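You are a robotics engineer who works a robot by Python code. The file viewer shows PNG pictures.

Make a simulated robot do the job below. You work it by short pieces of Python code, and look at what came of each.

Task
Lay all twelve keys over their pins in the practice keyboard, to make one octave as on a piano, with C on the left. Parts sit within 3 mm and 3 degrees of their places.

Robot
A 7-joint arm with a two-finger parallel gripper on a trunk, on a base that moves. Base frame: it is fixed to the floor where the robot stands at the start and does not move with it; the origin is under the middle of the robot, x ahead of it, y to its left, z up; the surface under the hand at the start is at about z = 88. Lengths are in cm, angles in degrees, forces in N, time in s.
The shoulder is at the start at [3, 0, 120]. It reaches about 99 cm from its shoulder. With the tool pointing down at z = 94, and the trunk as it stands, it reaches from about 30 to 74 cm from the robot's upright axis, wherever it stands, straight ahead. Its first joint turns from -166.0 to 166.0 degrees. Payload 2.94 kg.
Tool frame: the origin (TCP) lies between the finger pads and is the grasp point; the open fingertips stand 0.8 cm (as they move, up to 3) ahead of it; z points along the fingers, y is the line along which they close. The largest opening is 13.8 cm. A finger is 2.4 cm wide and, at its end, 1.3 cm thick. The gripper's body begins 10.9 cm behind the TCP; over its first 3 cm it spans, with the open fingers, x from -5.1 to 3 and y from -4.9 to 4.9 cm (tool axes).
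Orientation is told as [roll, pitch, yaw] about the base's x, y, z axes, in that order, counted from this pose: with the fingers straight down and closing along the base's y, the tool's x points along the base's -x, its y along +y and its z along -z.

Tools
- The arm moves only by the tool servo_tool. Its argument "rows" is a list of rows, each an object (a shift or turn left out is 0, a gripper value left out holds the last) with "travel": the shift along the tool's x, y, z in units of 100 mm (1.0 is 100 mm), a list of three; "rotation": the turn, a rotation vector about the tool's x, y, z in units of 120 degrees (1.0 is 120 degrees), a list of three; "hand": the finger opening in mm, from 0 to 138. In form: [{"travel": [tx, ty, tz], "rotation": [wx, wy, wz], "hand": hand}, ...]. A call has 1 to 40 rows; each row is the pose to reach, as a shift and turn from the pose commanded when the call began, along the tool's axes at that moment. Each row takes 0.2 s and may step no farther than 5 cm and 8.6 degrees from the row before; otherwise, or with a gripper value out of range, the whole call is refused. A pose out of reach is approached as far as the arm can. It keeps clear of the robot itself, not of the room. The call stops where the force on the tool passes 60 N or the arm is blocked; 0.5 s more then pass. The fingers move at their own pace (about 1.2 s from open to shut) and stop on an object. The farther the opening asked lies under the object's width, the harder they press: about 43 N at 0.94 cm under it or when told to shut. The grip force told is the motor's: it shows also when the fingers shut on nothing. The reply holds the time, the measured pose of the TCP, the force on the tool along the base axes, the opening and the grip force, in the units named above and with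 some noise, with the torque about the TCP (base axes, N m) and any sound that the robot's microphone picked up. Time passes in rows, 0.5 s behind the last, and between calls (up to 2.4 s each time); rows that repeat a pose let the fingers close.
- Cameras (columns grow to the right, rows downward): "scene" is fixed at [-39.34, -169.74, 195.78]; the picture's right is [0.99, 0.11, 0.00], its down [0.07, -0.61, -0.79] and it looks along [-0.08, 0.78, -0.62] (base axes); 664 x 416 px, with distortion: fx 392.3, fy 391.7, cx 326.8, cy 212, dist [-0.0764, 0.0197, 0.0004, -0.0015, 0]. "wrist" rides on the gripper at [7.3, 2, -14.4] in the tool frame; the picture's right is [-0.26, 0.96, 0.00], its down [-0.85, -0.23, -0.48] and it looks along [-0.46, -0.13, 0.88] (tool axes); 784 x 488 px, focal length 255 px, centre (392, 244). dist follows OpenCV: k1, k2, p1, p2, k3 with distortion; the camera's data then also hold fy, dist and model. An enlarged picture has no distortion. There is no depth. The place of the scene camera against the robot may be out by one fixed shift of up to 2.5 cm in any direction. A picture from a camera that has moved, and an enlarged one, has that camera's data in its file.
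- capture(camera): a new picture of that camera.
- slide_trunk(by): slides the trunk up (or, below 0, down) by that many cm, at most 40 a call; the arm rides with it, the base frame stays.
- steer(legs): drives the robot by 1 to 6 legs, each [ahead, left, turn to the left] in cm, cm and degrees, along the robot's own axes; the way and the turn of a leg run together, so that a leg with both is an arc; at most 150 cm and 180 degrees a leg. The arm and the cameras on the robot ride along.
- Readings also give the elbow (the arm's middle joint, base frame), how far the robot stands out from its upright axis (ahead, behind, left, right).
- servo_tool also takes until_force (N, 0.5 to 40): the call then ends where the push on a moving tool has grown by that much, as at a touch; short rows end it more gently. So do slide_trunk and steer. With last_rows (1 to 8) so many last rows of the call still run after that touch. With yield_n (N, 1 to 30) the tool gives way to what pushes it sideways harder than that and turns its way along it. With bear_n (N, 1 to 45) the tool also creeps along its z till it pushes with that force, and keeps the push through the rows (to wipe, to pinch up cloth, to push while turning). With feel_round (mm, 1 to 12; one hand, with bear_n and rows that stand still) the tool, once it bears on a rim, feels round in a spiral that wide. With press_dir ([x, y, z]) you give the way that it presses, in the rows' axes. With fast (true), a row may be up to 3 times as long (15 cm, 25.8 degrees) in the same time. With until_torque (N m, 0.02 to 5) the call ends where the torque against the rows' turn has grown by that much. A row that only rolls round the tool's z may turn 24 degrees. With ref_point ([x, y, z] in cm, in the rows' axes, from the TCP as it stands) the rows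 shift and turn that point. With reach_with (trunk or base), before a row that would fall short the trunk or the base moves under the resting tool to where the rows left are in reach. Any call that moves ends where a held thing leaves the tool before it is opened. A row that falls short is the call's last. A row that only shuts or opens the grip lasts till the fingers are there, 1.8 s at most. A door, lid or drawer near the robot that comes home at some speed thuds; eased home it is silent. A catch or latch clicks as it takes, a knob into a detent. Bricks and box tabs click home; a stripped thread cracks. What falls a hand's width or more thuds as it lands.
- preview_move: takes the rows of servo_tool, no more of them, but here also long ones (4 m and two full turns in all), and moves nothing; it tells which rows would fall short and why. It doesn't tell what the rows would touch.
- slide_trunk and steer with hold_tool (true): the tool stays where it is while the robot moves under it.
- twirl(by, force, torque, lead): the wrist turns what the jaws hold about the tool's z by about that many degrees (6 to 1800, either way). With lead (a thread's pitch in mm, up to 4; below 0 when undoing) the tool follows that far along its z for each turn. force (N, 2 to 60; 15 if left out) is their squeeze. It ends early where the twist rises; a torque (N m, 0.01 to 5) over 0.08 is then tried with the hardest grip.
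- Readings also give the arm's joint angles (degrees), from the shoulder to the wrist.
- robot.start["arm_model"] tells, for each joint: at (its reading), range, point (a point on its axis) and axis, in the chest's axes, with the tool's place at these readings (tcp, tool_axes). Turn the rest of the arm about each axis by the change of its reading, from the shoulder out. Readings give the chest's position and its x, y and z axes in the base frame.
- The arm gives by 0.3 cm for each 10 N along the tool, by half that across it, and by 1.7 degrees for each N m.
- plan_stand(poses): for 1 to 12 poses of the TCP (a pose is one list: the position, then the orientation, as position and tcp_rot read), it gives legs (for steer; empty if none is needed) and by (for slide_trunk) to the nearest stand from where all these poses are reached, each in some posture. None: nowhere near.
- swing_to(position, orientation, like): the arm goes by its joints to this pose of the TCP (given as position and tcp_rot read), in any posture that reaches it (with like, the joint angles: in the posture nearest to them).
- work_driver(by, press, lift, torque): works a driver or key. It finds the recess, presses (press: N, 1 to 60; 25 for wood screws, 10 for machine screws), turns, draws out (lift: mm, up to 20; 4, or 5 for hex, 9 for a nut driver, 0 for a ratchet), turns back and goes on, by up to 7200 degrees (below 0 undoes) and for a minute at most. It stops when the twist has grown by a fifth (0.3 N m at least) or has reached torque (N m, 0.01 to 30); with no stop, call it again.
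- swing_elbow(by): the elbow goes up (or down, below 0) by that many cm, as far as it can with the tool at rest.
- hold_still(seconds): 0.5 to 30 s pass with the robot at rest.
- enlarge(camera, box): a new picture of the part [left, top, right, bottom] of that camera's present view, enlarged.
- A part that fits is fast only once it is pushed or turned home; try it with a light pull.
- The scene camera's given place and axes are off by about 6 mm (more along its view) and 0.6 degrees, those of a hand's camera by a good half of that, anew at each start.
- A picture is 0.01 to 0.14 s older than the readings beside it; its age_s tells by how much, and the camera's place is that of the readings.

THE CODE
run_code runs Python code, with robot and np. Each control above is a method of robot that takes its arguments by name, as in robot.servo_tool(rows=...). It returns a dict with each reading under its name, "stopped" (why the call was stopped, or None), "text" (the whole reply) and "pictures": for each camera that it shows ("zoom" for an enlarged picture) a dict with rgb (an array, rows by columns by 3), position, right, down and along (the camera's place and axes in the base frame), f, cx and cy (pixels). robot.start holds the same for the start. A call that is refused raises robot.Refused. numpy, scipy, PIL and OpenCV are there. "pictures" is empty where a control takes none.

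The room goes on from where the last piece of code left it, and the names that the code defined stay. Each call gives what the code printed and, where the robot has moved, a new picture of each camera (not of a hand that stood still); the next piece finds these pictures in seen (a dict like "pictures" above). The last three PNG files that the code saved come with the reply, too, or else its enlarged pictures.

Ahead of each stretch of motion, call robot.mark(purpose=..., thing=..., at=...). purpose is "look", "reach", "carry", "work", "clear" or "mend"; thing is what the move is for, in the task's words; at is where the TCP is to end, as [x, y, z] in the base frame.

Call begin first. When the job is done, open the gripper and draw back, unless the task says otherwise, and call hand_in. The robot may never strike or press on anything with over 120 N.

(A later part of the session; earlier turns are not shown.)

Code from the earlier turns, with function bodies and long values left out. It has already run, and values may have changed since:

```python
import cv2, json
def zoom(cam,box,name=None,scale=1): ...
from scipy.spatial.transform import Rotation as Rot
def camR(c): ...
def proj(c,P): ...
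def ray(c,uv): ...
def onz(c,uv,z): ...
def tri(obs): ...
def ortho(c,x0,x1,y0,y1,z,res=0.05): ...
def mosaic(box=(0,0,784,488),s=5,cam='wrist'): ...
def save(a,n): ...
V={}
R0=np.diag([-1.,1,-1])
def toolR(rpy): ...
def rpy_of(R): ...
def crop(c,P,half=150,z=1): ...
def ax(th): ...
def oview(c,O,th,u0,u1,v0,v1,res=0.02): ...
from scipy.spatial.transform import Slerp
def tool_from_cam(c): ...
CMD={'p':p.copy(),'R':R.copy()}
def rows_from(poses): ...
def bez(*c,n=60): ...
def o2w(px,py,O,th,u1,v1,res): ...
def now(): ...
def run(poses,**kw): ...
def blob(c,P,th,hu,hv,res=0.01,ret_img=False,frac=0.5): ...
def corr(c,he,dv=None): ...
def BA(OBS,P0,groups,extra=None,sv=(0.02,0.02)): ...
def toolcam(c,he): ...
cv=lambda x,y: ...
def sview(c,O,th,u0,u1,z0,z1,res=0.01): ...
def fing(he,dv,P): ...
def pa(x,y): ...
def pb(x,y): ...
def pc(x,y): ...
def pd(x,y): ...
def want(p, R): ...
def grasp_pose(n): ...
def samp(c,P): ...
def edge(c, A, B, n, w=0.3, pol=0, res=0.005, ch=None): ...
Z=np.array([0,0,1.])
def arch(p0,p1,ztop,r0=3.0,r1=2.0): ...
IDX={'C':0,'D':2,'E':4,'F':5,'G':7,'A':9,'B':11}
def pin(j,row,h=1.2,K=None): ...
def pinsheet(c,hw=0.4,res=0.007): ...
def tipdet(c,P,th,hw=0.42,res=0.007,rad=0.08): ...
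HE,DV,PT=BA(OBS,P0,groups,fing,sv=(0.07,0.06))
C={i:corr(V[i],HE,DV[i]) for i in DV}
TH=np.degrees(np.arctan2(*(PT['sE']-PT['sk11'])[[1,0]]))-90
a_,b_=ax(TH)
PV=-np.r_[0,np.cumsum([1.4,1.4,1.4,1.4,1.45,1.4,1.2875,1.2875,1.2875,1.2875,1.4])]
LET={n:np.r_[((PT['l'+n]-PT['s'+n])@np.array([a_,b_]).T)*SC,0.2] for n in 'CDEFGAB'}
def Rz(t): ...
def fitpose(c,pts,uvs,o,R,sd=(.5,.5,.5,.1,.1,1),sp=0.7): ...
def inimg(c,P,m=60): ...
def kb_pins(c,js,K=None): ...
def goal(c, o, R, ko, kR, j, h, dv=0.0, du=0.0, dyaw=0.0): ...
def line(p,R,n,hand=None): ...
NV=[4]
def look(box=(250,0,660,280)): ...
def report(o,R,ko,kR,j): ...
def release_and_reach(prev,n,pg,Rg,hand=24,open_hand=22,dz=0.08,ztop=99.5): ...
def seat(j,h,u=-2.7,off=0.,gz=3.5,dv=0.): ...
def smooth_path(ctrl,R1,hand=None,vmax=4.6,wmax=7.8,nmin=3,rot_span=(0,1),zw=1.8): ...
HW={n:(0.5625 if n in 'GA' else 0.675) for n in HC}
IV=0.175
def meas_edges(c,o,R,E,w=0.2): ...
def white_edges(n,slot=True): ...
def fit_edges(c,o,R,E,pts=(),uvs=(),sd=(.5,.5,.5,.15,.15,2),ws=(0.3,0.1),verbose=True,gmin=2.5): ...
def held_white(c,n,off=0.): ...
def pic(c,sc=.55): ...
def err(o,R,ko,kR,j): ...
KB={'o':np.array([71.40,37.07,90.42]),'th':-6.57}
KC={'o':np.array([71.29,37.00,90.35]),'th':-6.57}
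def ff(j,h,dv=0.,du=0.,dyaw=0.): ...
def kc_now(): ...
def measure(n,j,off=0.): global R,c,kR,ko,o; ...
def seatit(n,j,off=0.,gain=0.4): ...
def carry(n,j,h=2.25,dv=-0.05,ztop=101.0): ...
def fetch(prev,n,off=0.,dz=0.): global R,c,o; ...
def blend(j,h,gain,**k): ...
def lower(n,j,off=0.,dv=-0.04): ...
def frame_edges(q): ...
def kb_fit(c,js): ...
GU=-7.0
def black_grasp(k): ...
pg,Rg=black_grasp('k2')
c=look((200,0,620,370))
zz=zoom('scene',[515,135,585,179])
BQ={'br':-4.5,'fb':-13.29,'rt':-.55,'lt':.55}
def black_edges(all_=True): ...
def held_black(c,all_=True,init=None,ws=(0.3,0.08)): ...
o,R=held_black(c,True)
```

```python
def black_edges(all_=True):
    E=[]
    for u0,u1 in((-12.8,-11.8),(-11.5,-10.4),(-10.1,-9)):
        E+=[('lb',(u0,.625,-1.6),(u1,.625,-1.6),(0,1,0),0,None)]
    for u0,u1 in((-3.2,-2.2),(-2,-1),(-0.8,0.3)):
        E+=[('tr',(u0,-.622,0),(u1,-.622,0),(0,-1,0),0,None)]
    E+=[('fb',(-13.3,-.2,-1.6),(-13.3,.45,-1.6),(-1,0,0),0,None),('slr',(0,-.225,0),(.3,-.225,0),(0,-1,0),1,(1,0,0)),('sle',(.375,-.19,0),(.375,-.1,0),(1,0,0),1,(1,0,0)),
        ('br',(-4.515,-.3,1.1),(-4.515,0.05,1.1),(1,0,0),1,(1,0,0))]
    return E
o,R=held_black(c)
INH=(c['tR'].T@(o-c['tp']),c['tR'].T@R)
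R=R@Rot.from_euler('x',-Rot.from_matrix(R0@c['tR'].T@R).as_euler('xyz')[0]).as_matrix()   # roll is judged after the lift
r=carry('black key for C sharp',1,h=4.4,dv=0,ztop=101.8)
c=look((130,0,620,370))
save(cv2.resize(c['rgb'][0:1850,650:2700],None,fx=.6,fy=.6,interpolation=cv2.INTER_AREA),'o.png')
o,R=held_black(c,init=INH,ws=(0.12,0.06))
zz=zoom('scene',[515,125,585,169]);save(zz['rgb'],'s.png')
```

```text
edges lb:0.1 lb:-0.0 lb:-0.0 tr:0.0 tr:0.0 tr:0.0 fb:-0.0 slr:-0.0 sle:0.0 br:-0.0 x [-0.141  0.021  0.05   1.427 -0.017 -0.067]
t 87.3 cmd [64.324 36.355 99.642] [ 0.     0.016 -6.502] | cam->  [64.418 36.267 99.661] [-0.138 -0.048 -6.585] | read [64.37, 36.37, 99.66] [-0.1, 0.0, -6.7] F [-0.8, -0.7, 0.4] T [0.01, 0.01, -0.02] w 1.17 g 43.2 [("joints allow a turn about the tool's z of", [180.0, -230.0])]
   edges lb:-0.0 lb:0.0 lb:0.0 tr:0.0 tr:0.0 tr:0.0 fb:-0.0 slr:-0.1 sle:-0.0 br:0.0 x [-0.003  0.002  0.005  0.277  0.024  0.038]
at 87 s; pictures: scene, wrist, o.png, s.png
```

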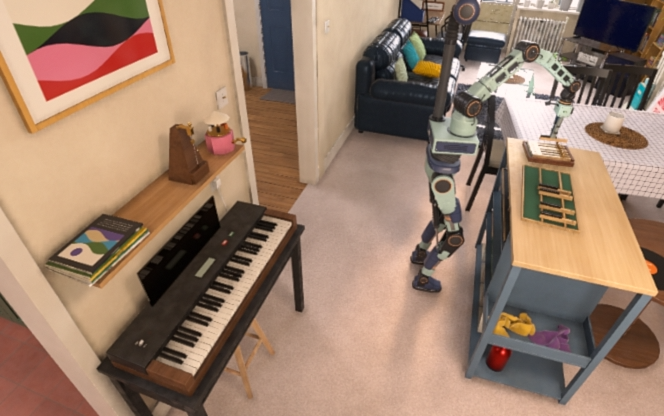

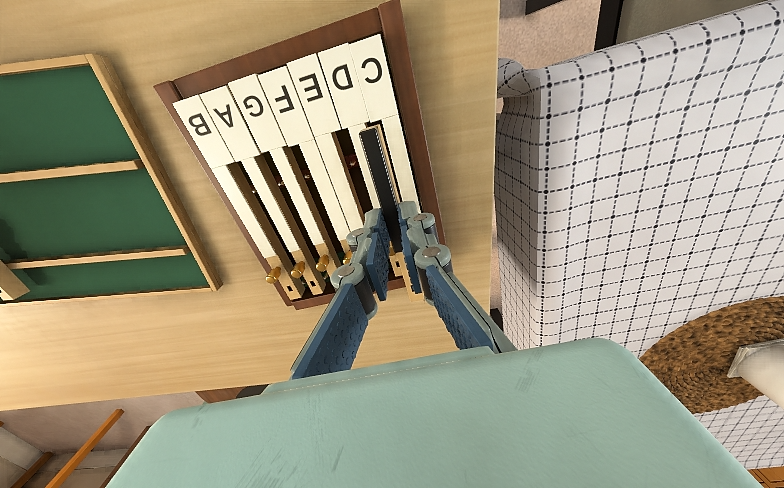

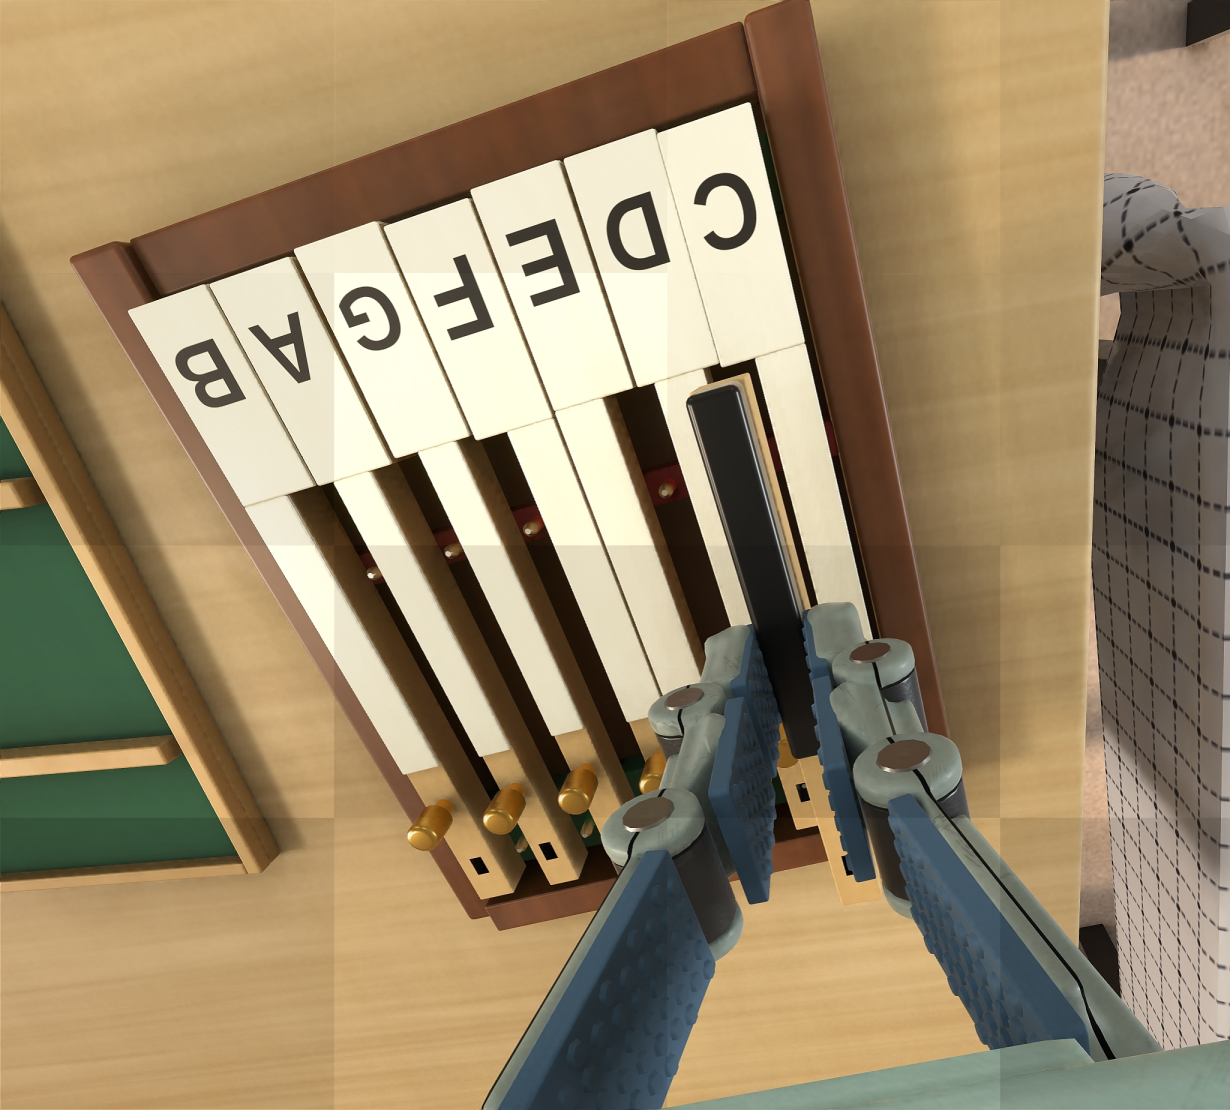

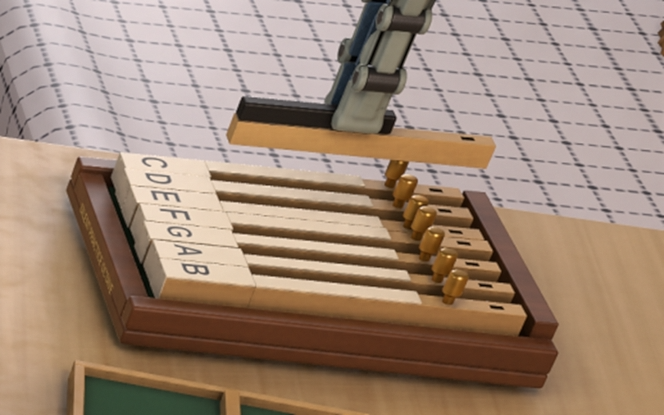

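```python
def frame2():
    E=[]
    for v0,v1 in((-17.1,-16.3),(1.3,2.1)):
        E.append(('cf',(-20.29,v0,.23),(-20.29,v1,.23),(1,0,0),-1,(0,1,0)))
    E.append(('cr',(3.3,-17.2,.23),(3.3,-16.7,.23),(1,0,0),1,(0,1,0)))
    E.append(('bw',(3.3,-15.3,1.33),(3.3,-13.8,1.33),(1,0,0),1,(0,1,0)))
    for u0,u1 in((-18.5,-16.5),(-14,-12),(-9,-7),(-5,-3)):
        E.append(('lo',(u0,FO[0],.2),(u1,FO[0],.2),(0,1,0),1,(0,1,0)))
        E.append(('ro',(u0,FO[1],.23),(u1,FO[1],.23),(0,-1,0),1,(0,1,0)))
    return E
FO=[2.45,-17.45]
pts,uvs=[],[]
for j in (3,6,8,10):
    uv,W,s=tipdet(c,pin(j,1),KB['th'],hw=0.45);print(j,s,Rz(KB['th']).T@(W-pin(j,1)))
    pts.append([-10.7,PV[j],1.2]);uvs.append(uv)
ko,kR=fit_edges(c,KB['o'],Rz(KB['th']),[e for e in frame2()[:4] if inimg(c,KB['o']+Rz(KB['th'])@np.array(e[2]),20)],pts,uvs,sd=(.2,.2,.15,.08,.08,.15))
print(' '.join(f'{m[0]}:{m[4]:.3f}({m[5]:.0f})' for m in meas_edges(c,ko,kR,frame2(),0.2)))
report(o,R,ko,kR,1);kc_now()
th=np.degrees(np.arctan2(kR[1,0],kR[0,0]))
for n in 'CDEFGAB':
    P=ko+kR@(np.array([0,PV[IDX[n]],1.6])+LET[n]);b=blob(c,P,th,1.3,1.0);print(n,'letter',kR.T@(b[1]-P),end=' ')
    w=HW[n]-.013;oo=ko+kR@np.array([0,PV[IDX[n]],1.6])
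    E=[(nm,(u0,sg*w,IV),(u1,sg*w,IV),(0,sg,0),-1,(0,0,1)) for nm,sg in(('L',1),('R',-1)) for u0,u1 in((-13,-12),(-8.5,-7.5))]
    print(' '.join(f'{m[0]}:{m[4]:.3f}({m[5]:.0f})' for m in meas_edges(c,oo,kR,E,0.15)))
save(np.hstack([oview(c,ko+kR@np.array([-10.7,PV[j],1.2]),th,-.5,.5,-.5,.5,0.005) for j in (3,6,8,10)]),'o.png')
```

```text
3 0.7606081962585449 [-0.054 -0.114  0.   ]
6 0.7964674830436707 [-0.047 -0.111  0.   ]
8 0.8054512739181519 [-0.042 -0.113  0.   ]
10 0.8139182329177856 [-0.038 -0.112  0.   ]
   edges cf:0.2 cr:0.6 bw:-0.1 x [-0.063 -0.089  0.012 -0.011 -0.096  0.137]
cf:0.002(11) cf:0.023(6) cr:0.017(11) bw:-0.004(10) lo:0.058(2) ro:0.030(7) lo:-0.022(6) ro:0.038(6) lo:-0.023(7) ro:0.046(2) lo:-0.022(4) ro:0.107(4)
  ERR slot [ 0.083 -0.096  4.27 ] bal [ 0.083 -0.062  4.28 ] rpy [ 1.578  0.055 -0.181]
   KC dev [-0.067  0.086  0.142] 0.219
C letter [ 0.114 -0.038 -0.   ] L:-0.015(25) L:-0.021(23) R:0.048(24) R:0.055(19)
D letter [-0.012  0.057  0.   ] L:0.017(0) L:-0.018(0) R:-0.037(25) R:-0.019(20)
E letter [-0.036  0.045  0.   ] L:0.082(13) L:0.069(12) R:-0.042(22) R:-0.033(19)
F letter [ 0.091  0.037 -0.   ] L:0.065(14) L:0.057(13) R:-0.043(25) R:-0.035(22)
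G letter [-0.068  0.029  0.   ] L:0.118(10) L:0.114(9) R:-0.042(25) R:-0.037(22)
A letter [ 0.038 -0.047 -0.   ] L:0.062(8) L:0.055(7) R:0.032(25) R:0.036(22)
B letter [ 0.007 -0.051 -0.   ] L:0.075(8) L:0.071(7) R:0.026(17) R:0.033(15)
at 87 s; pictures: o.png
```

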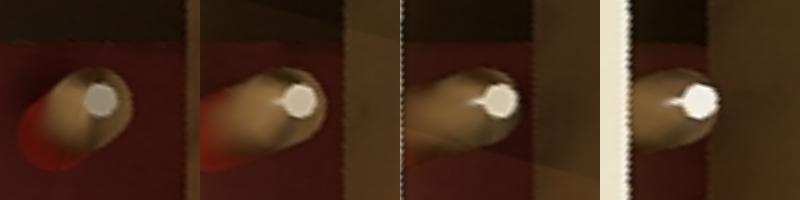

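```python
FO=[2.428,-17.49]
LMK={}
for n in 'CDEFGAB':
    P=ko+kR@(np.array([0,PV[IDX[n]],1.6])+LET[n]);b=blob(c,P,th,1.3,1.0);LMK[n]=kR.T@(b[1]-ko)
def visible(c,P):
    u,v=proj(c,P)/5
    if not(8<u<776 and 8<v<325):return False
    if v>198 and (355-(v-200)*0.55)<u<(438+(v-200)*0.55):return False
    return True
FREE=[1,3,6,8,10]
def kb_fit2(c,j):
    pts,uvs=[],[];K0=Rz(KB['th']+0.1)
    for jj in FREE:
        if jj==j:continue
        uv,W,s=tipdet(c,pin(jj,1),KB['th'],hw=0.45)
        if s>0.6:pts.append([-10.7,PV[jj],1.2]);uvs.append(uv)
    npin=len(pts)
    for n,q in LMK.items():
        P=KB['o']+K0@q
        if not(visible(c,P+K0@[-1,1,0]) and visible(c,P+K0@[-1,-1,0])):continue
        b=blob(c,P,KB['th'],1.3,1.05)
        if b is not None:pts.append(q);uvs.append(b[0])
    E=[e for e in frame2() if e[0]!='ro' and visible(c,KB['o']+K0@np.array(e[1])) and visible(c,KB['o']+K0@np.array(e[2]))]
    k1,k2=fit_edges(c,KB['o'],K0,E,pts,uvs,sd=(.2,.2,.15,.08,.08,.15))
    print('   pins',npin,'res',np.round(np.linalg.norm(proj(c,k1+np.array(pts)@k2.T)-uvs,axis=1),1))
    return k1,k2
def gap(c,ko,kR,j):
    nl=[n for n in IDX if IDX[n]==j-1][0];nr=[n for n in IDX if IDX[n]==j+1][0];out=[]
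    for n in (nl,nr):
        w=HW[n];oo=ko+kR@np.array([0,PV[IDX[n]],1.6])
        E=[('R',(u0,-w,IV),(u1,-w,IV),(0,-1,0),-1,(0,0,1)) for u0,u1 in((-13,-12),(-9.5,-8.7))]
        out.append([-m[4] for m in meas_edges(c,oo,kR,E,0.15)])
    print('   neighbours off',nl,np.round(out[0],3),nr,np.round(out[1],3));return out
def measure_b(j):
    global c,o,R,ko,kR,INH
    c=look((110,0,700,340));o,R=held_black(c,init=INH,ws=(0.12,0.06));ko,kR=kb_fit2(c,j)
    q=np.array([0,PV[j],0]);e=[kR.T@(o+R@[u,0,-1.6]-ko)-q-[u,0,0] for u in (0,-4.3,-13.3)]
    print('  ERR bottom: slot',e[0],'mid',e[1],'front',e[2],'rpy',Rot.from_matrix(kR.T@R).as_euler('xyz',degrees=True));kc_now();gap(c,ko,kR,j)
    save(cv2.resize(c['rgb'][0:1600,900:3000],None,fx=.5,fy=.5,interpolation=cv2.INTER_AREA),'o.png')
    return np.array(e)
INH=(c['tR'].T@(o-c['tp']),c['tR'].T@R)
KCW={'o':KC['o'].copy(),'th':KC['th']}
KC['o']+=np.array([-0.04,0.05,0.06]);KC['th']+=0.17
p,Rr=ff(1,2.15,du=0.04)
r=run([(p+1.85*Z,Rr,None),(p+1.3*Z,Rr,None),(p+0.6*Z,Rr,None),(p,Rr,None)],until_force=4)
e=measure_b(1)
```

```text
t 88.8 cmd [64.339 36.482 97.443] [-1.704 -0.006 -6.371] | cam->  [64.406 36.338 97.579] [-1.98   0.073 -6.226] | read [64.31, 36.41, 97.52] [-2.0, 0.1, -6.3] F [0.2, 0.0, 0.2] T [-0.02, -0.01, -0.02] w 1.17 g 42.7 [("joints allow a turn about the tool's z of", [180.0, -230.0])]
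   edges lb:0.0 lb:0.0 lb:-0.0 tr:-0.0 tr:-0.0 tr:0.1 fb:0.0 slr:-0.0 sle:0.0 br:-0.0 x [ 0.     0.    -0.    -0.101 -0.005 -0.007]
   edges cf:0.1 cr:0.6 lo:-6.0 lo:-0.1 lo:-0.1 x [ 0.009 -0.11   0.081  0.002 -0.125 -0.074]
   pins 4 res [0.1 0.2 0.3 0.5 0.  0.5 0.2 0.3 0.5 0.5 0.4]
  ERR bottom: slot [-0.02  -0.081  2.106] mid [-0.02  -0.102  2.121] front [-0.019 -0.146  2.153] rpy [-0.378  0.199  0.281]
   KC dev [0.069 0.065 0.034] -0.288
   neighbours off C [-0.032 -0.038] D [0.052 0.038]
at 89 s; pictures: scene, wrist, o.png
```

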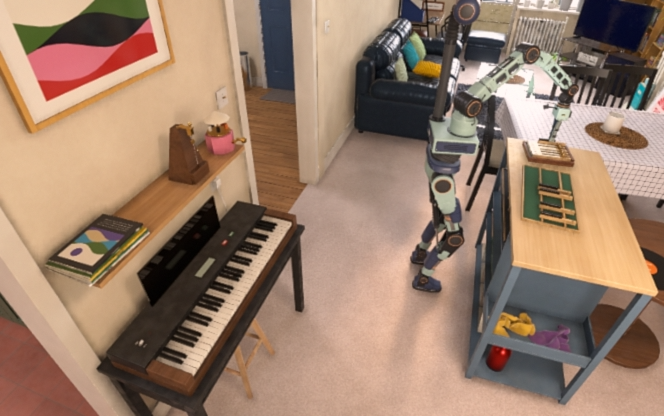

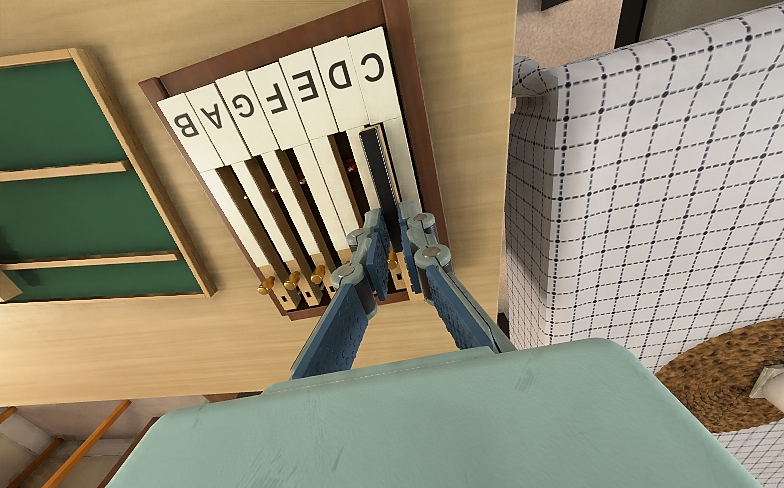

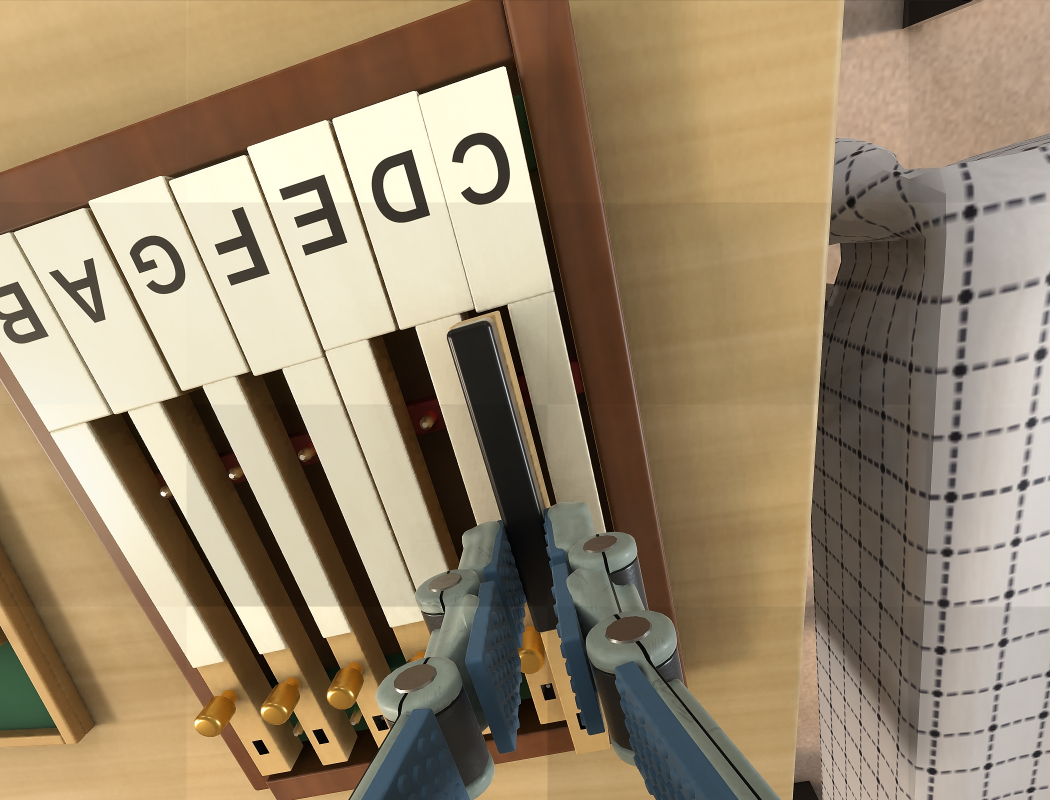

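```python
def nudge(e,h,dv=0.,du=0.05,g=0.9,gy=0.8):
    # shift from the present command, from the measured error of the key's underside
    ka,kb=ax(KB['th']);yaw=np.degrees((e[0][1]-e[2][1])/13.3);m=e[0]+(e[2]-e[0])*(-GU/13.3)
    return CMD['p']+g*((du-m[0])*ka+(dv-m[1])*kb)+(h-m[2])*Z,Rz(-gy*yaw)@CMD['R']
p,Rr=nudge(e,1.45,dv=0.005,du=0.06)
r=run([(p+0.58*Z,Rr,None),(p+0.42*Z,Rr,None),(p+0.22*Z,Rr,None),(p,Rr,None)],until_force=3)
e=measure_b(1)
```

```text
t 90.0 cmd [64.422 36.582 96.762] [-1.704 -0.006 -6.596] | cam->  [64.582 36.543 96.945] [-2.06   0.057 -6.677] | read [64.39, 36.59, 96.89] [-2.0, 0.1, -6.7] F [-0.8, 0.0, -0.3] T [0.01, 0.02, 0.02] w 1.17 g 43.0 [("joints allow a turn about the tool's z of", [180.0, -230.0])]
   edges lb:0.1 lb:-0.0 lb:-0.0 tr:-0.1 tr:0.0 tr:0.1 fb:-0.0 slr:0.0 sle:0.0 br:0.0 x [ 0.     0.001 -0.002 -0.74  -0.006 -0.05 ]
   edges cf:0.1 cr:0.7 lo:-6.0 lo:0.1 lo:0.0 x [ 0.042 -0.045  0.015 -0.06  -0.1   -0.051]
   pins 4 res [0.1 0.3 0.3 0.4 0.1 0.3 0.8 0.4 0.2 0.1 0.1]
  ERR bottom: slot [ 0.097 -0.001  1.536] mid [0.097 0.016 1.548] front [0.097 0.053 1.573] rpy [-1.036  0.157 -0.234]
   KC dev [ 0.017  0.019 -0.077] -0.04
   neighbours off C [ 0.005 -0.006] D [0.055 0.042]
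at 90 s; pictures: scene, wrist, o.png
```

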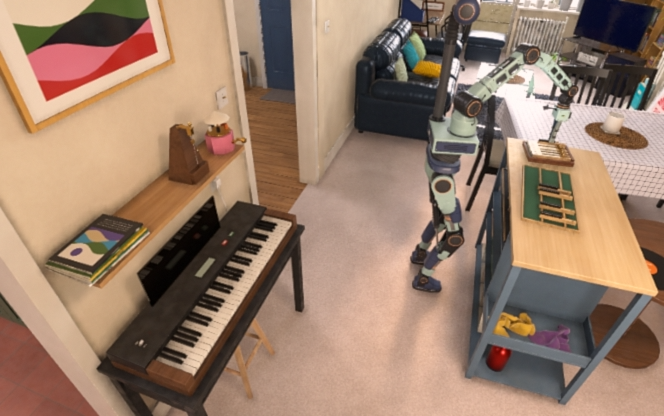

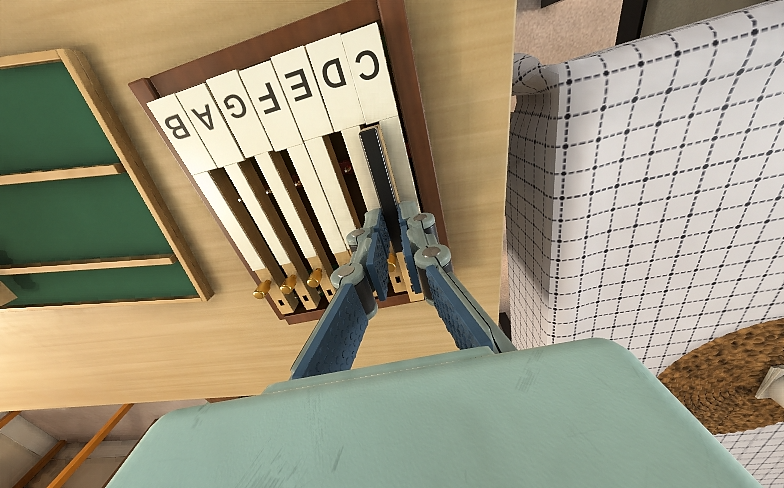

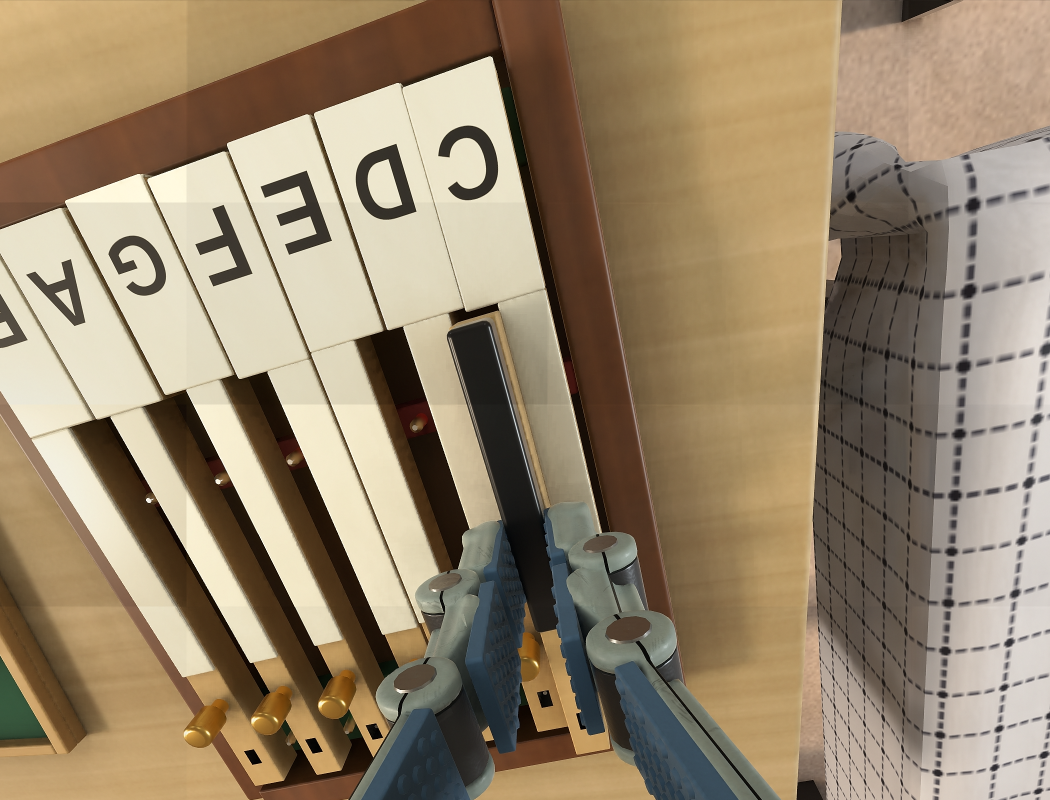

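```python
def seat_b(e,j):
    global c,o,R,ko,kR
    p,Rr=nudge(e,-0.04,du=0.05,g=0.5,gy=0.5);H=CMD['p'][2]-p[2]
    r=run([(p+H*f*Z,Rr,None) for f in (0.76,0.54,0.27,0)],until_force=5)
    return final_b(j)
def final_b(j):
    global c,o,R,ko,kR
    c=look((110,0,700,340));o=c['tp']+c['tR']@INH[0];R=c['tR']@INH[1]
    print('   in hand',' '.join(f'{m[0]}:{m[4]:.3f}({m[5]:.0f})' for m in meas_edges(c,o,R,black_edges()[-3:],0.12)))
    ko,kR=kb_fit2(c,j);q=np.array([0,PV[j],0]);e=[kR.T@(o+R@[u,0,-1.6]-ko)-q-[u,0,0] for u in (0,-4.3,-13.3)]
    print('  ERR bottom: slot',e[0],'front',e[2]);kc_now()
    save(cv2.resize(c['rgb'][0:1600,900:3000],None,fx=.5,fy=.5,interpolation=cv2.INTER_AREA),'o.png')
    zz=zoom('scene',[515,125,585,169]);save(zz['rgb'],'s.png')
    return np.array(e)
e=seat_b(e,1)
```

```text
STOPPED: clock: 91.8
position: [64.47, 36.65, 95.34]
tcp_rot: [-2.0, 0.1, -6.7]
wrist_force: [-0.3, 0.5, 0.3]
wrist_torque: [-0.01, 0.03, 0.02]
width: 1.17
grip_force: 42.8
joint angles: [-25.2, 47.6, -9.6, 81.7, 6.7, 52.3, 20.9]
elbow: [35.82, 30.65, 141.42]
joints allow a turn about the tool's z of: [180.0, -230.0]
trunk travel left (down, up): [-42.0, 3.4]
robot x, y, heading: [6.47, 18.83, -0.6]
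stands out: [63.1, 28.3, 28.3, 28.3]
chest position: [6.52, 18.83, 119.94]
chest axes: [[1.0, -0.0048, 0.0], [0.0048, 1.0, 0.0], [0.0, 0.0, 1.0]]
stopped in row 4: the force on the tool changed by as much as was asked; the commanded pose now lies on the row's line, as far along as the tool got
t 91.8 cmd [64.481 36.473 95.413] [-2.014  0.214 -6.728] | cam->  [64.481 36.473 95.413] [-2.014  0.214 -6.728] | read [64.47, 36.65, 95.34] [-2.0, 0.1, -6.7] F [-0.3, 0.5, 0.3] T [-0.01, 0.03, 0.02] w 1.17 g 42.8 [("joints allow a turn about the tool's z of", [180.0, -230.0]), ('stopped in row 4', "the force on the tool changed by as much as was asked; the commanded pose now lies on the row's line, as far along as the tool got")]
   in hand slr:0.001(23) sle:0.007(22) br:-0.000(14)
   edges cf:0.2 lo:-6.5 lo:0.0 lo:-0.1 x [-0.077 -0.112  0.013 -0.002  0.045 -0.107]
   pins 4 res [0.2 0.2 0.2 0.2 0.1 0.4 0.1 0.3 0.2 0.2 0.2]
  ERR bottom: slot [ 0.108  0.004 -0.01 ] front [0.108 0.046 0.031]
   KC dev [ 0.051 -0.073  0.103] -0.177
at 92 s; pictures: scene, wrist, o.png, s.png
```

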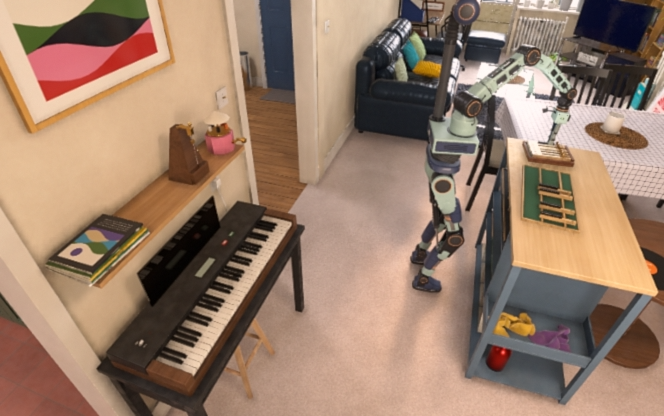

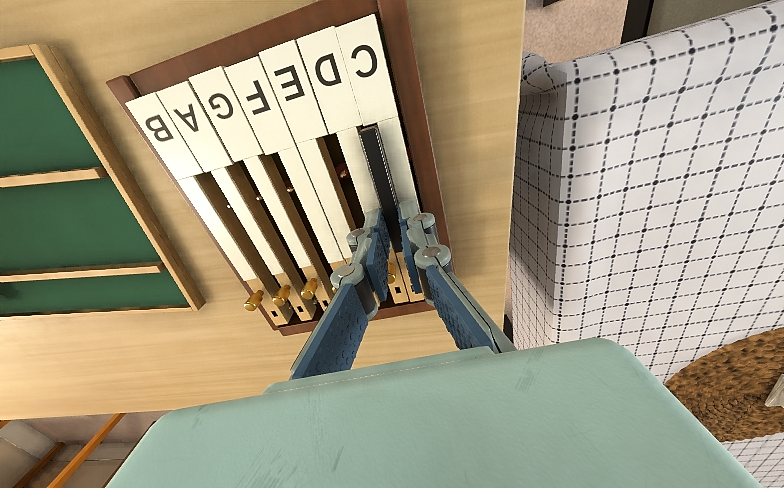

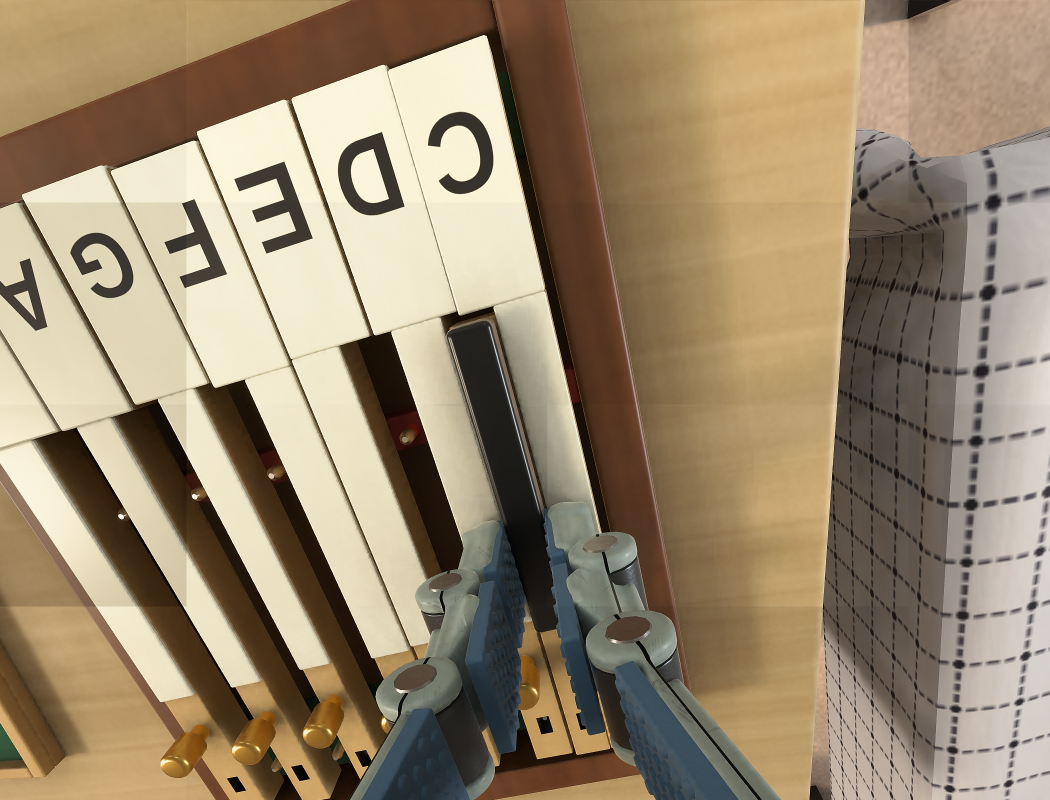

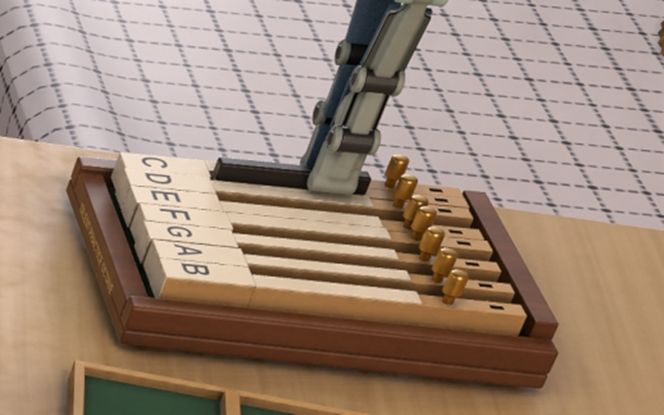

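```python
ka,kb=ax(KB['th'])
CMD['p']=p+0.5*((0.05-0.097)*ka-0.027*kb);CMD['p'][2]=95.32;CMD['R']=Rz(0.117)@Rr
import re
def run(poses,**kw):
    r=robot.servo_tool(rows=rows_from(poses),**kw)
    p,R=now()
    if r['stopped'] is None:
        CMD['p']=np.array(poses[-1][0],float);CMD['R']=poses[-1][1].copy()
    else:
        print('STOPPED:',r['stopped']);m=re.search(r'stopped in row (\d+)',r['text'])
        if m and "row's line" in r['text']:
            i=int(m.group(1))-1;A,RA=(CMD['p'],CMD['R']) if i==0 else poses[i-1][:2];B,RB=poses[i][:2]
            q=(p+2*np.array(r['position']))/3-[0.06,0.03,0.06];f=(q-A)@(B-A)/((B-A)@(B-A));print('  row',i+1,'f',f);f=np.clip(f,0,1)
            CMD['p']=A+f*(B-A);CMD['R']=Slerp([0,1],Rot.from_matrix([RA,RB]))(f).as_matrix()
        else: print(r['text']);CMD['p'],CMD['R']=p,R
    print('t',r['clock'],'cmd',CMD['p'],rpy_of(CMD['R']),'| cam-> ',p,rpy_of(R),'| read',r['position'],'F',r['wrist_force'],'T',r['wrist_torque'],'w',r['width'],'g',r['grip_force'], [(k,r[k]) for k in r if k not in robot.start and 'joints' not in k and 'stopped' not in k])
    return r
FREE.remove(1)
KC['o']+=np.array([0.02,0.04,-0.02]);KC['th']-=0.13
def fetch_b(prev,name,k,j,open_hand=17,dz=0.):
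    global c,o,R,INH
    pg,Rg=black_grasp(k);pg=pg+0.05*b_
    robot.mark(purpose='clear',thing=prev,at=[CMD['p'][0],CMD['p'][1],99.0])
    if open_hand: run([(CMD['p']-dz*Z,CMD['R'],None)]*(dz>0)+[(CMD['p']-dz*Z,CMD['R'],open_hand)])
    robot.mark(purpose='reach',thing=name,at=pg.tolist())
    path=smooth_path(arch(CMD['p'],pg+0.8*Z,99.0,r0=2.0,r1=2.0),Rg)
    path=[(q[0],q[1],24 if i>3 else None) for i,q in enumerate(path)]
    r=run(path+[(pg+0.3*Z,Rg,None),(pg,Rg,None),(pg,Rg,0)])
    c=look((200,60,620,340));o,R=held_black(c);INH=(c['tR'].T@(o-c['tp']),c['tR'].T@R)
    assert 1.05<r['width']<1.27 and r['stopped'] is None
    p,Rr=ff(j,4.3,du=0.04)
    robot.mark(purpose='carry',thing=name,at=(p-4.3*Z).tolist())
    run(smooth_path(arch(CMD['p'],p+0.6*Z,101.8),Rr)+[(p+0.25*Z,Rr,None),(p,Rr,None)])
    return measure_b(j)
e=fetch_b('C sharp key','black key for D sharp','k5',3,open_hand=20)
```

```text
t 92.3 cmd [64.397 36.571 95.32 ] [-1.704 -0.006 -6.479] | cam->  [64.481 36.473 95.402] [-2.013  0.216 -6.725] | read [64.48, 36.66, 95.33] F [-0.2, -0.2, 0.8] T [0.03, -0.01, 0.0] w 2.03 g 0.0 [('mean force', [0.14, -0.19, 0.11])]
t 97.0 cmd [51.372 -7.503 94.58 ] [  0.      0.    -16.279] | cam->  [51.388 -7.841 94.665] [  0.067   0.024 -16.144] | read [51.34, -7.67, 94.7] F [-0.6, 0.0, 0.2] T [-0.02, 0.01, -0.01] w 1.18 g 42.9 []
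   edges lb:0.1 lb:-0.0 lb:-0.1 tr:0.0 tr:0.1 tr:-0.0 fb:-0.0 slr:-0.0 sle:-0.1 br:0.1 x [-0.182  0.048  0.016  2.643  0.127 -0.086]
t 100.9 cmd [64.072 33.777 99.597] [-2.644 -0.125 -6.441] | cam->  [64.291 33.507 99.909] [-2.761 -0.273 -6.545] | read [64.06, 33.75, 99.69] F [-0.2, -0.4, 0.3] T [-0.04, -0.02, 0.01] w 1.18 g 42.7 []
   edges lb:-0.0 lb:0.0 lb:-0.0 tr:0.1 tr:-0.0 tr:-0.0 fb:-0.0 slr:-0.0 sle:-0.0 br:0.0 x [-0.002 -0.003  0.003  0.401  0.041  0.061]
   edges cf:0.0 lo:-0.6 lo:2.7 lo:0.9 lo:-0.4 x [ 0.114 -0.311 -0.035  0.001  0.006 -0.248]
Traceback (most recent call last):
  File "code50", line 36, in <module>
    e=fetch_b('C sharp key','black key for D sharp','k5',3,open_hand=20)
  File "code50", line 35, in fetch_b
    return measure_b(j)
  File "code47", line 37, in measure_b
    c=look((110,0,700,340));o,R=held_black(c,init=INH,ws=(0.12,0.06));ko,kR=kb_fit2(c,j)
                                                                            ~~~~~~~^^^^^
  File "code47", line 26, in kb_fit2
    print('   pins',npin,'res',np.round(np.linalg.norm(proj(c,k1+np.array(pts)@k2.T)-uvs,axis=1),1))
                                                                 ~~~~~~~~~~~~~^~~~~
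ValueError: matmul: Input operand 1 has a mismatch in its core dimension 0, with gufunc signature (n?,k),(k,m?)->(n?,m?) (size 3 is different from 0)
at 101 s; pictures: scene, wrist, 585_zoom.png, 586_zoom.png, 587_zoom.png
```

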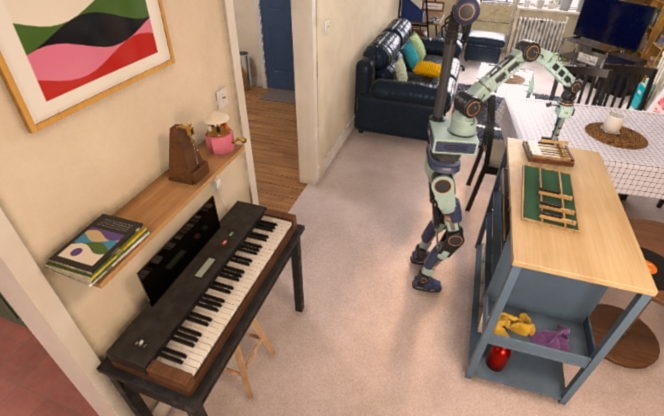

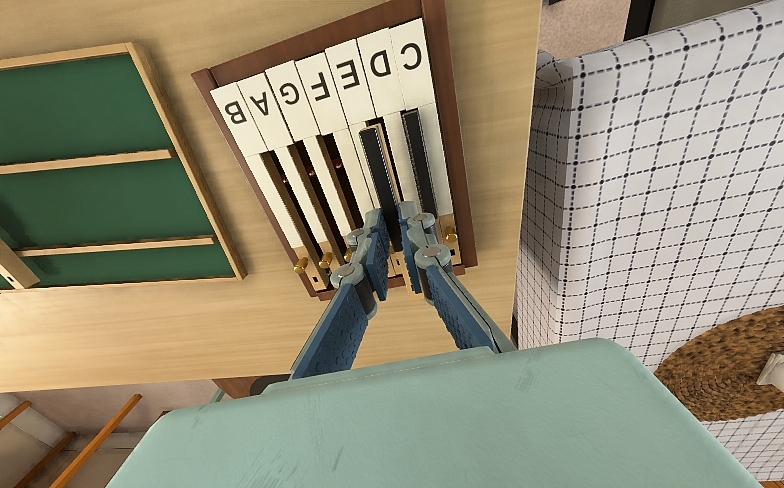

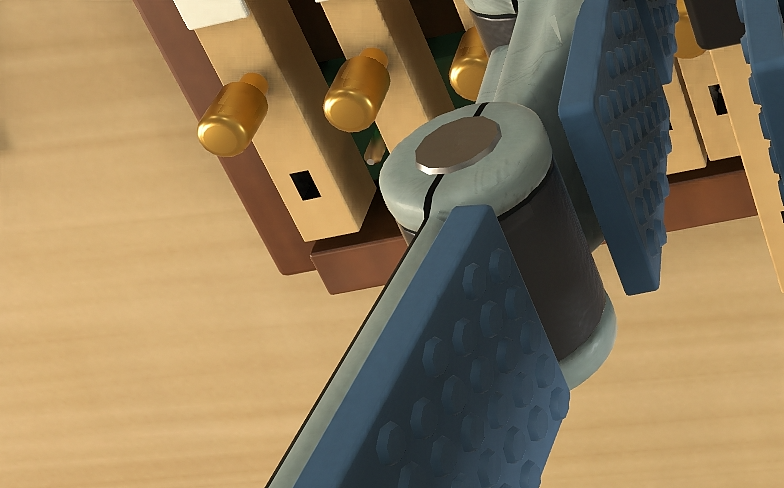

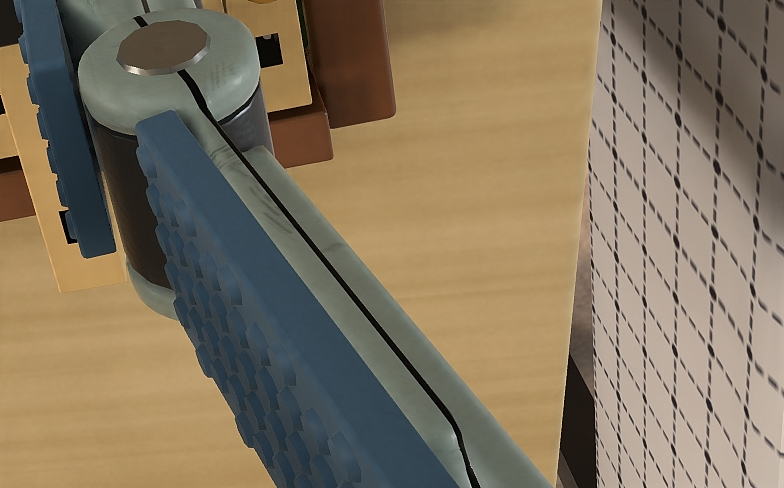

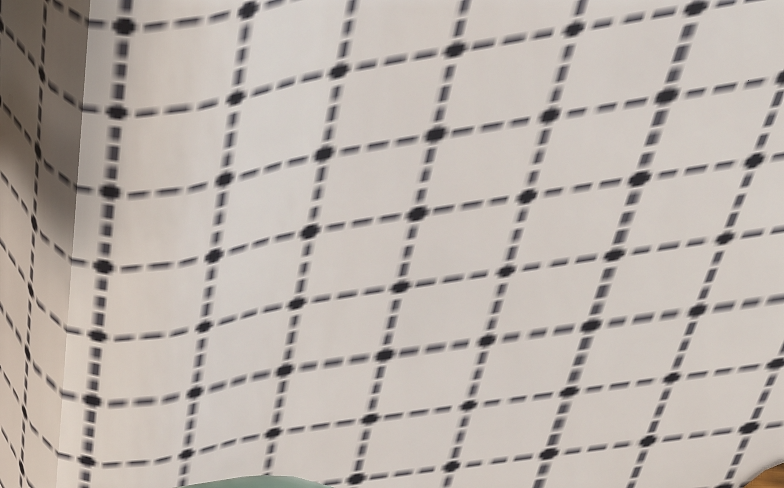

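```python
def kb_fit2(c,j):
    pts,uvs=[],[];K0=Rz(KB['th'])
    d=[]
    for n in 'DEFGA':
        P=KB['o']+K0@LMK[n]
        for dv in(0,-.35,.35):
            b=blob(c,P+K0@[0,dv,0],KB['th'],1.4,1.1)
            if b is not None and b[2][2]>0.6:d.append(b[1]-P);break
    K={'o':KB['o']+np.median(d,0),'th':KB['th']}
    for jj in FREE:
        if jj==j:continue
        uv,W,s=tipdet(c,pin(jj,1,K=K),KB['th'],hw=0.35)
        if s>0.6:pts.append([-10.7,PV[jj],1.2]);uvs.append(uv)
    npin=len(pts)
    for n,q in LMK.items():
        P=K['o']+K0@q
        if not(visible(c,P+K0@[-1,1,0]) and visible(c,P+K0@[-1,-1,0])):continue
        b=blob(c,P,KB['th'],1.3,1.05)
        if b is not None:pts.append(q);uvs.append(b[0])
    E=[e for e in frame2() if e[0]!='ro' and not(e[0]=='lo' and e[1][0]<-18) and visible(c,K['o']+K0@np.array(e[1])) and visible(c,K['o']+K0@np.array(e[2]))]
    k1,k2=fit_edges(c,K['o'],K0,E,pts,uvs,sd=(.2,.2,.15,.08,.08,.15),ws=(0.15,0.08))
    print('   pins',npin,k1,'res',np.round(np.linalg.norm(proj(c,k1+np.array(pts)@k2.T)-uvs,axis=1),1))
    return k1,k2
def trayoff(cg,ks):
    pts=[];uvs=[]
    for k in ks:
        for dv in (0,-.3,.3,-.6):
            b=blob(cg,PT[k]+dv*b_,TH,0.9,0.5)
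            if b is not None and 0.28<b[2][2]<0.4:pts.append(Rz(TH).T@(PT[k]-PT['sk2']));uvs.append(b[0]);break
    t1,t2,er,x=fitpose(cg,pts,uvs,PT['sk2'],Rz(TH),sd=(.3,.3,.1,.06,.06,.1));return t2.T@(cg['tp']-t1),len(pts),er
print(trayoff(corr(V[NV[0]-1],HE),['sk6','sk9','sk11']),Rz(TH).T@(PT['sk5']-PT['sk2']))
print(trayoff(corr(V[32],HE),['sk5','sk6','sk9']))
e=measure_b(3)
```

```text
(array([ -7.273, -11.708,   3.462]), 1, np.float64(0.010297112524334408)) [ -0.448 -11.566  -0.002]
(array([-6.854, -0.095,  3.383]), 3, np.float64(0.13115399557066312))
   edges lb:-0.0 lb:0.0 lb:-0.0 tr:0.1 tr:-0.0 tr:-0.0 fb:-0.0 slr:-0.0 sle:-0.0 br:0.0 x [-0.002 -0.003  0.003  0.389  0.041  0.06 ]
   edges cf:0.3 lo:0.4 lo:0.0 lo:-0.3 x [ 0.007  0.057  0.153 -0.106 -0.047  0.091]
   pins 3 [71.457 36.739 90.573] res [0.2 0.2 0.5 0.2 0.3 0.5 0.2 0.1 0.2 0.3]
  ERR bottom: slot [0.083 0.052 4.361] mid [0.083 0.059 4.357] front [0.083 0.074 4.348] rpy [ 0.378 -0.059 -0.095]
   KC dev [-0.042 -0.07  -0.049] 0.155
   neighbours off D [0.049 0.037] E [0.054 0.05 ]
at 101 s; pictures: o.png
```

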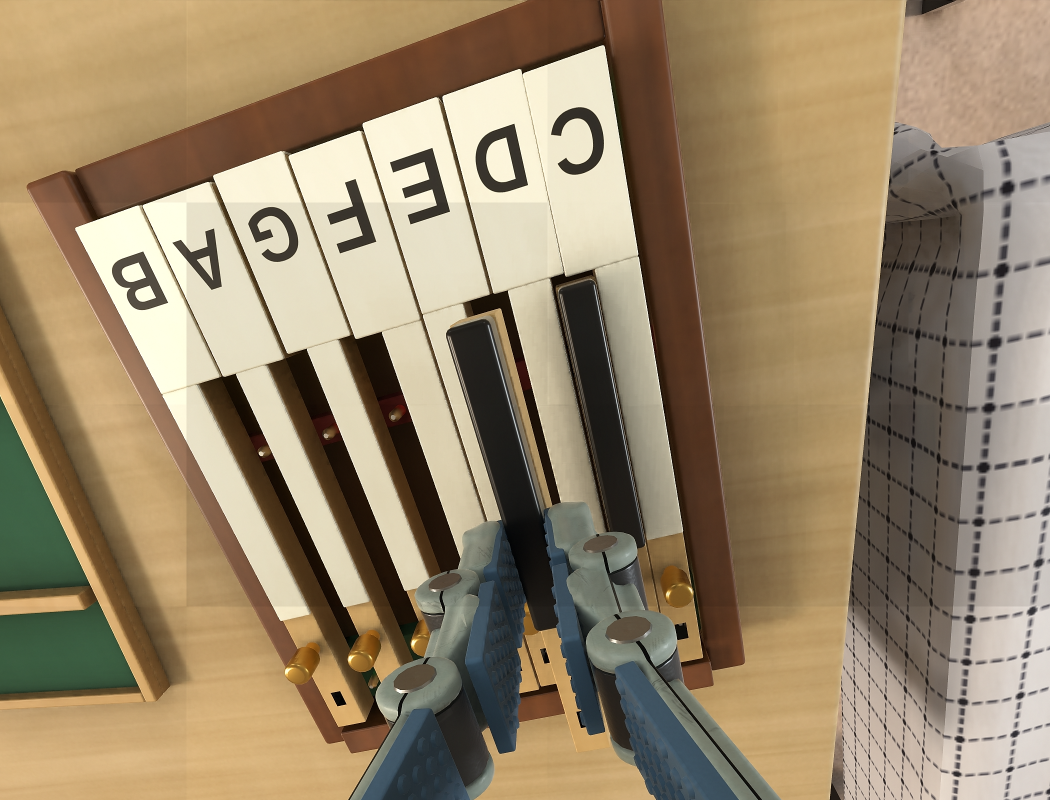

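```python
def down_b(e,j,dv,du=0.05):
    global INH
    INH=(c['tR'].T@(o-c['tp']),c['tR'].T@R)
    p,Rr=blend(j,2.05,0.4,dv=dv,du=du)
    r=run([(p+1.8*Z,Rr,None),(p+1.25*Z,Rr,None),(p+0.6*Z,Rr,None),(p,Rr,None)],until_force=4)
    e=measure_b(j)
    if r['stopped'] or np.abs(e[:,1]-dv).max()>0.22:return e,False
    p,Rr=nudge(e,1.42,dv=dv,du=du,g=0.8,gy=0.5)
    r=run([(p+0.55*Z,Rr,None),(p+0.4*Z,Rr,None),(p+0.22*Z,Rr,None),(p,Rr,None)],until_force=3)
    e=measure_b(j)
    return e,(r['stopped'] is None and e[:,2].max()<1.68)
e,ok=down_b(e,3,0.04,du=0.03);print(ok)
if ok:e=seat_b(e,3)
```

```text
t 102.3 cmd [64.053 33.825 97.32 ] [-3.033 -0.166 -6.438] | cam->  [64.331 33.674 97.54 ] [-3.213 -0.345 -6.619] | read [64.28, 33.79, 97.46] F [0.6, -0.3, 0.2] T [0.0, -0.02, 0.03] w 1.18 g 42.9 []
   edges lb:0.0 lb:-0.0 lb:-0.0 tr:-0.0 tr:-0.0 tr:0.0 fb:-0.0 slr:0.0 sle:-0.0 br:0.0 x [-0.001  0.001  0.    -0.138  0.007 -0.007]
   edges cf:0.3 lo:-0.2 lo:-0.3 lo:-0.4 x [ 0.006  0.022  0.077  0.057 -0.042  0.024]
   pins 3 [71.437 36.994 90.497] res [0.2 0.3 0.3 0.5 0.3 0.2 0.4 0.1 0.4 0.2]
  ERR bottom: slot [ 0.16  -0.068  2.09 ] mid [ 0.16  -0.06   2.081] front [ 0.16  -0.043  2.06 ] rpy [-0.374 -0.13  -0.11 ]
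   KC dev [-0.121  0.065 -0.033] 0.164
   neighbours off D [0.044 0.03 ] E [0.051 0.045]
t 103.4 cmd [63.959 33.912 96.666] [-3.033 -0.166 -6.383] | cam->  [64.132 33.777 96.815] [-3.312 -0.27  -6.58 ] | read [64.13, 33.86, 96.77] F [-0.7, -0.4, -0.1] T [-0.01, -0.03, 0.01] w 1.18 g 42.8 []
   edges lb:0.1 lb:0.0 lb:-0.1 tr:-0.2 tr:0.2 tr:0.1 fb:-0.0 slr:-0.0 sle:-0.0 br:0.0 x [-0.001  0.     0.003  0.749 -0.002 -0.151]
   edges cf:-0.1 lo:-0.0 lo:-0.2 lo:-0.4 x [-0.002  0.019  0.024 -0.001  0.045  0.039]
   pins 3 [71.342 36.978 90.444] res [0.4 0.3 0.2 0.3 0.5 0.5 0.2 0.  0.4 0.4]
  ERR bottom: slot [0.033 0.055 1.409] mid [0.033 0.073 1.397] front [0.033 0.109 1.373] rpy [ 0.472 -0.151 -0.231]
   KC dev [-0.111  0.034 -0.016] 0.196
   neighbours off D [0.046 0.035] E [0.055 0.052]
True
t 104.6 cmd [63.962 33.87  95.236] [-3.033 -0.166 -6.268] | cam->  [64.191 33.844 95.377] [-3.171 -0.34  -6.136] | read [64.06, 33.82, 95.34] F [-1.2, 1.3, -0.1] T [0.02, 0.07, -0.05] w 1.18 g 42.9 []
   in hand slr:0.003(22) sle:-0.001(22) br:-0.002(13)
   edges cf:0.0 lo:0.1 lo:-0.3 lo:-0.6 x [-0.025 -0.014 -0.109  0.015 -0.017  0.096]
   pins 3 [71.408 37.125 90.311] res [0.4 0.3 0.2 0.3 0.6 0.1 0.4 0.2 0.5 0.3]
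  ERR bottom: slot [0.041 0.019 0.11 ] front [ 0.041 -0.052  0.074]
   KC dev [-0.101  0.071 -0.141] -0.076
at 105 s; pictures: scene, wrist, o.png, s.png
```

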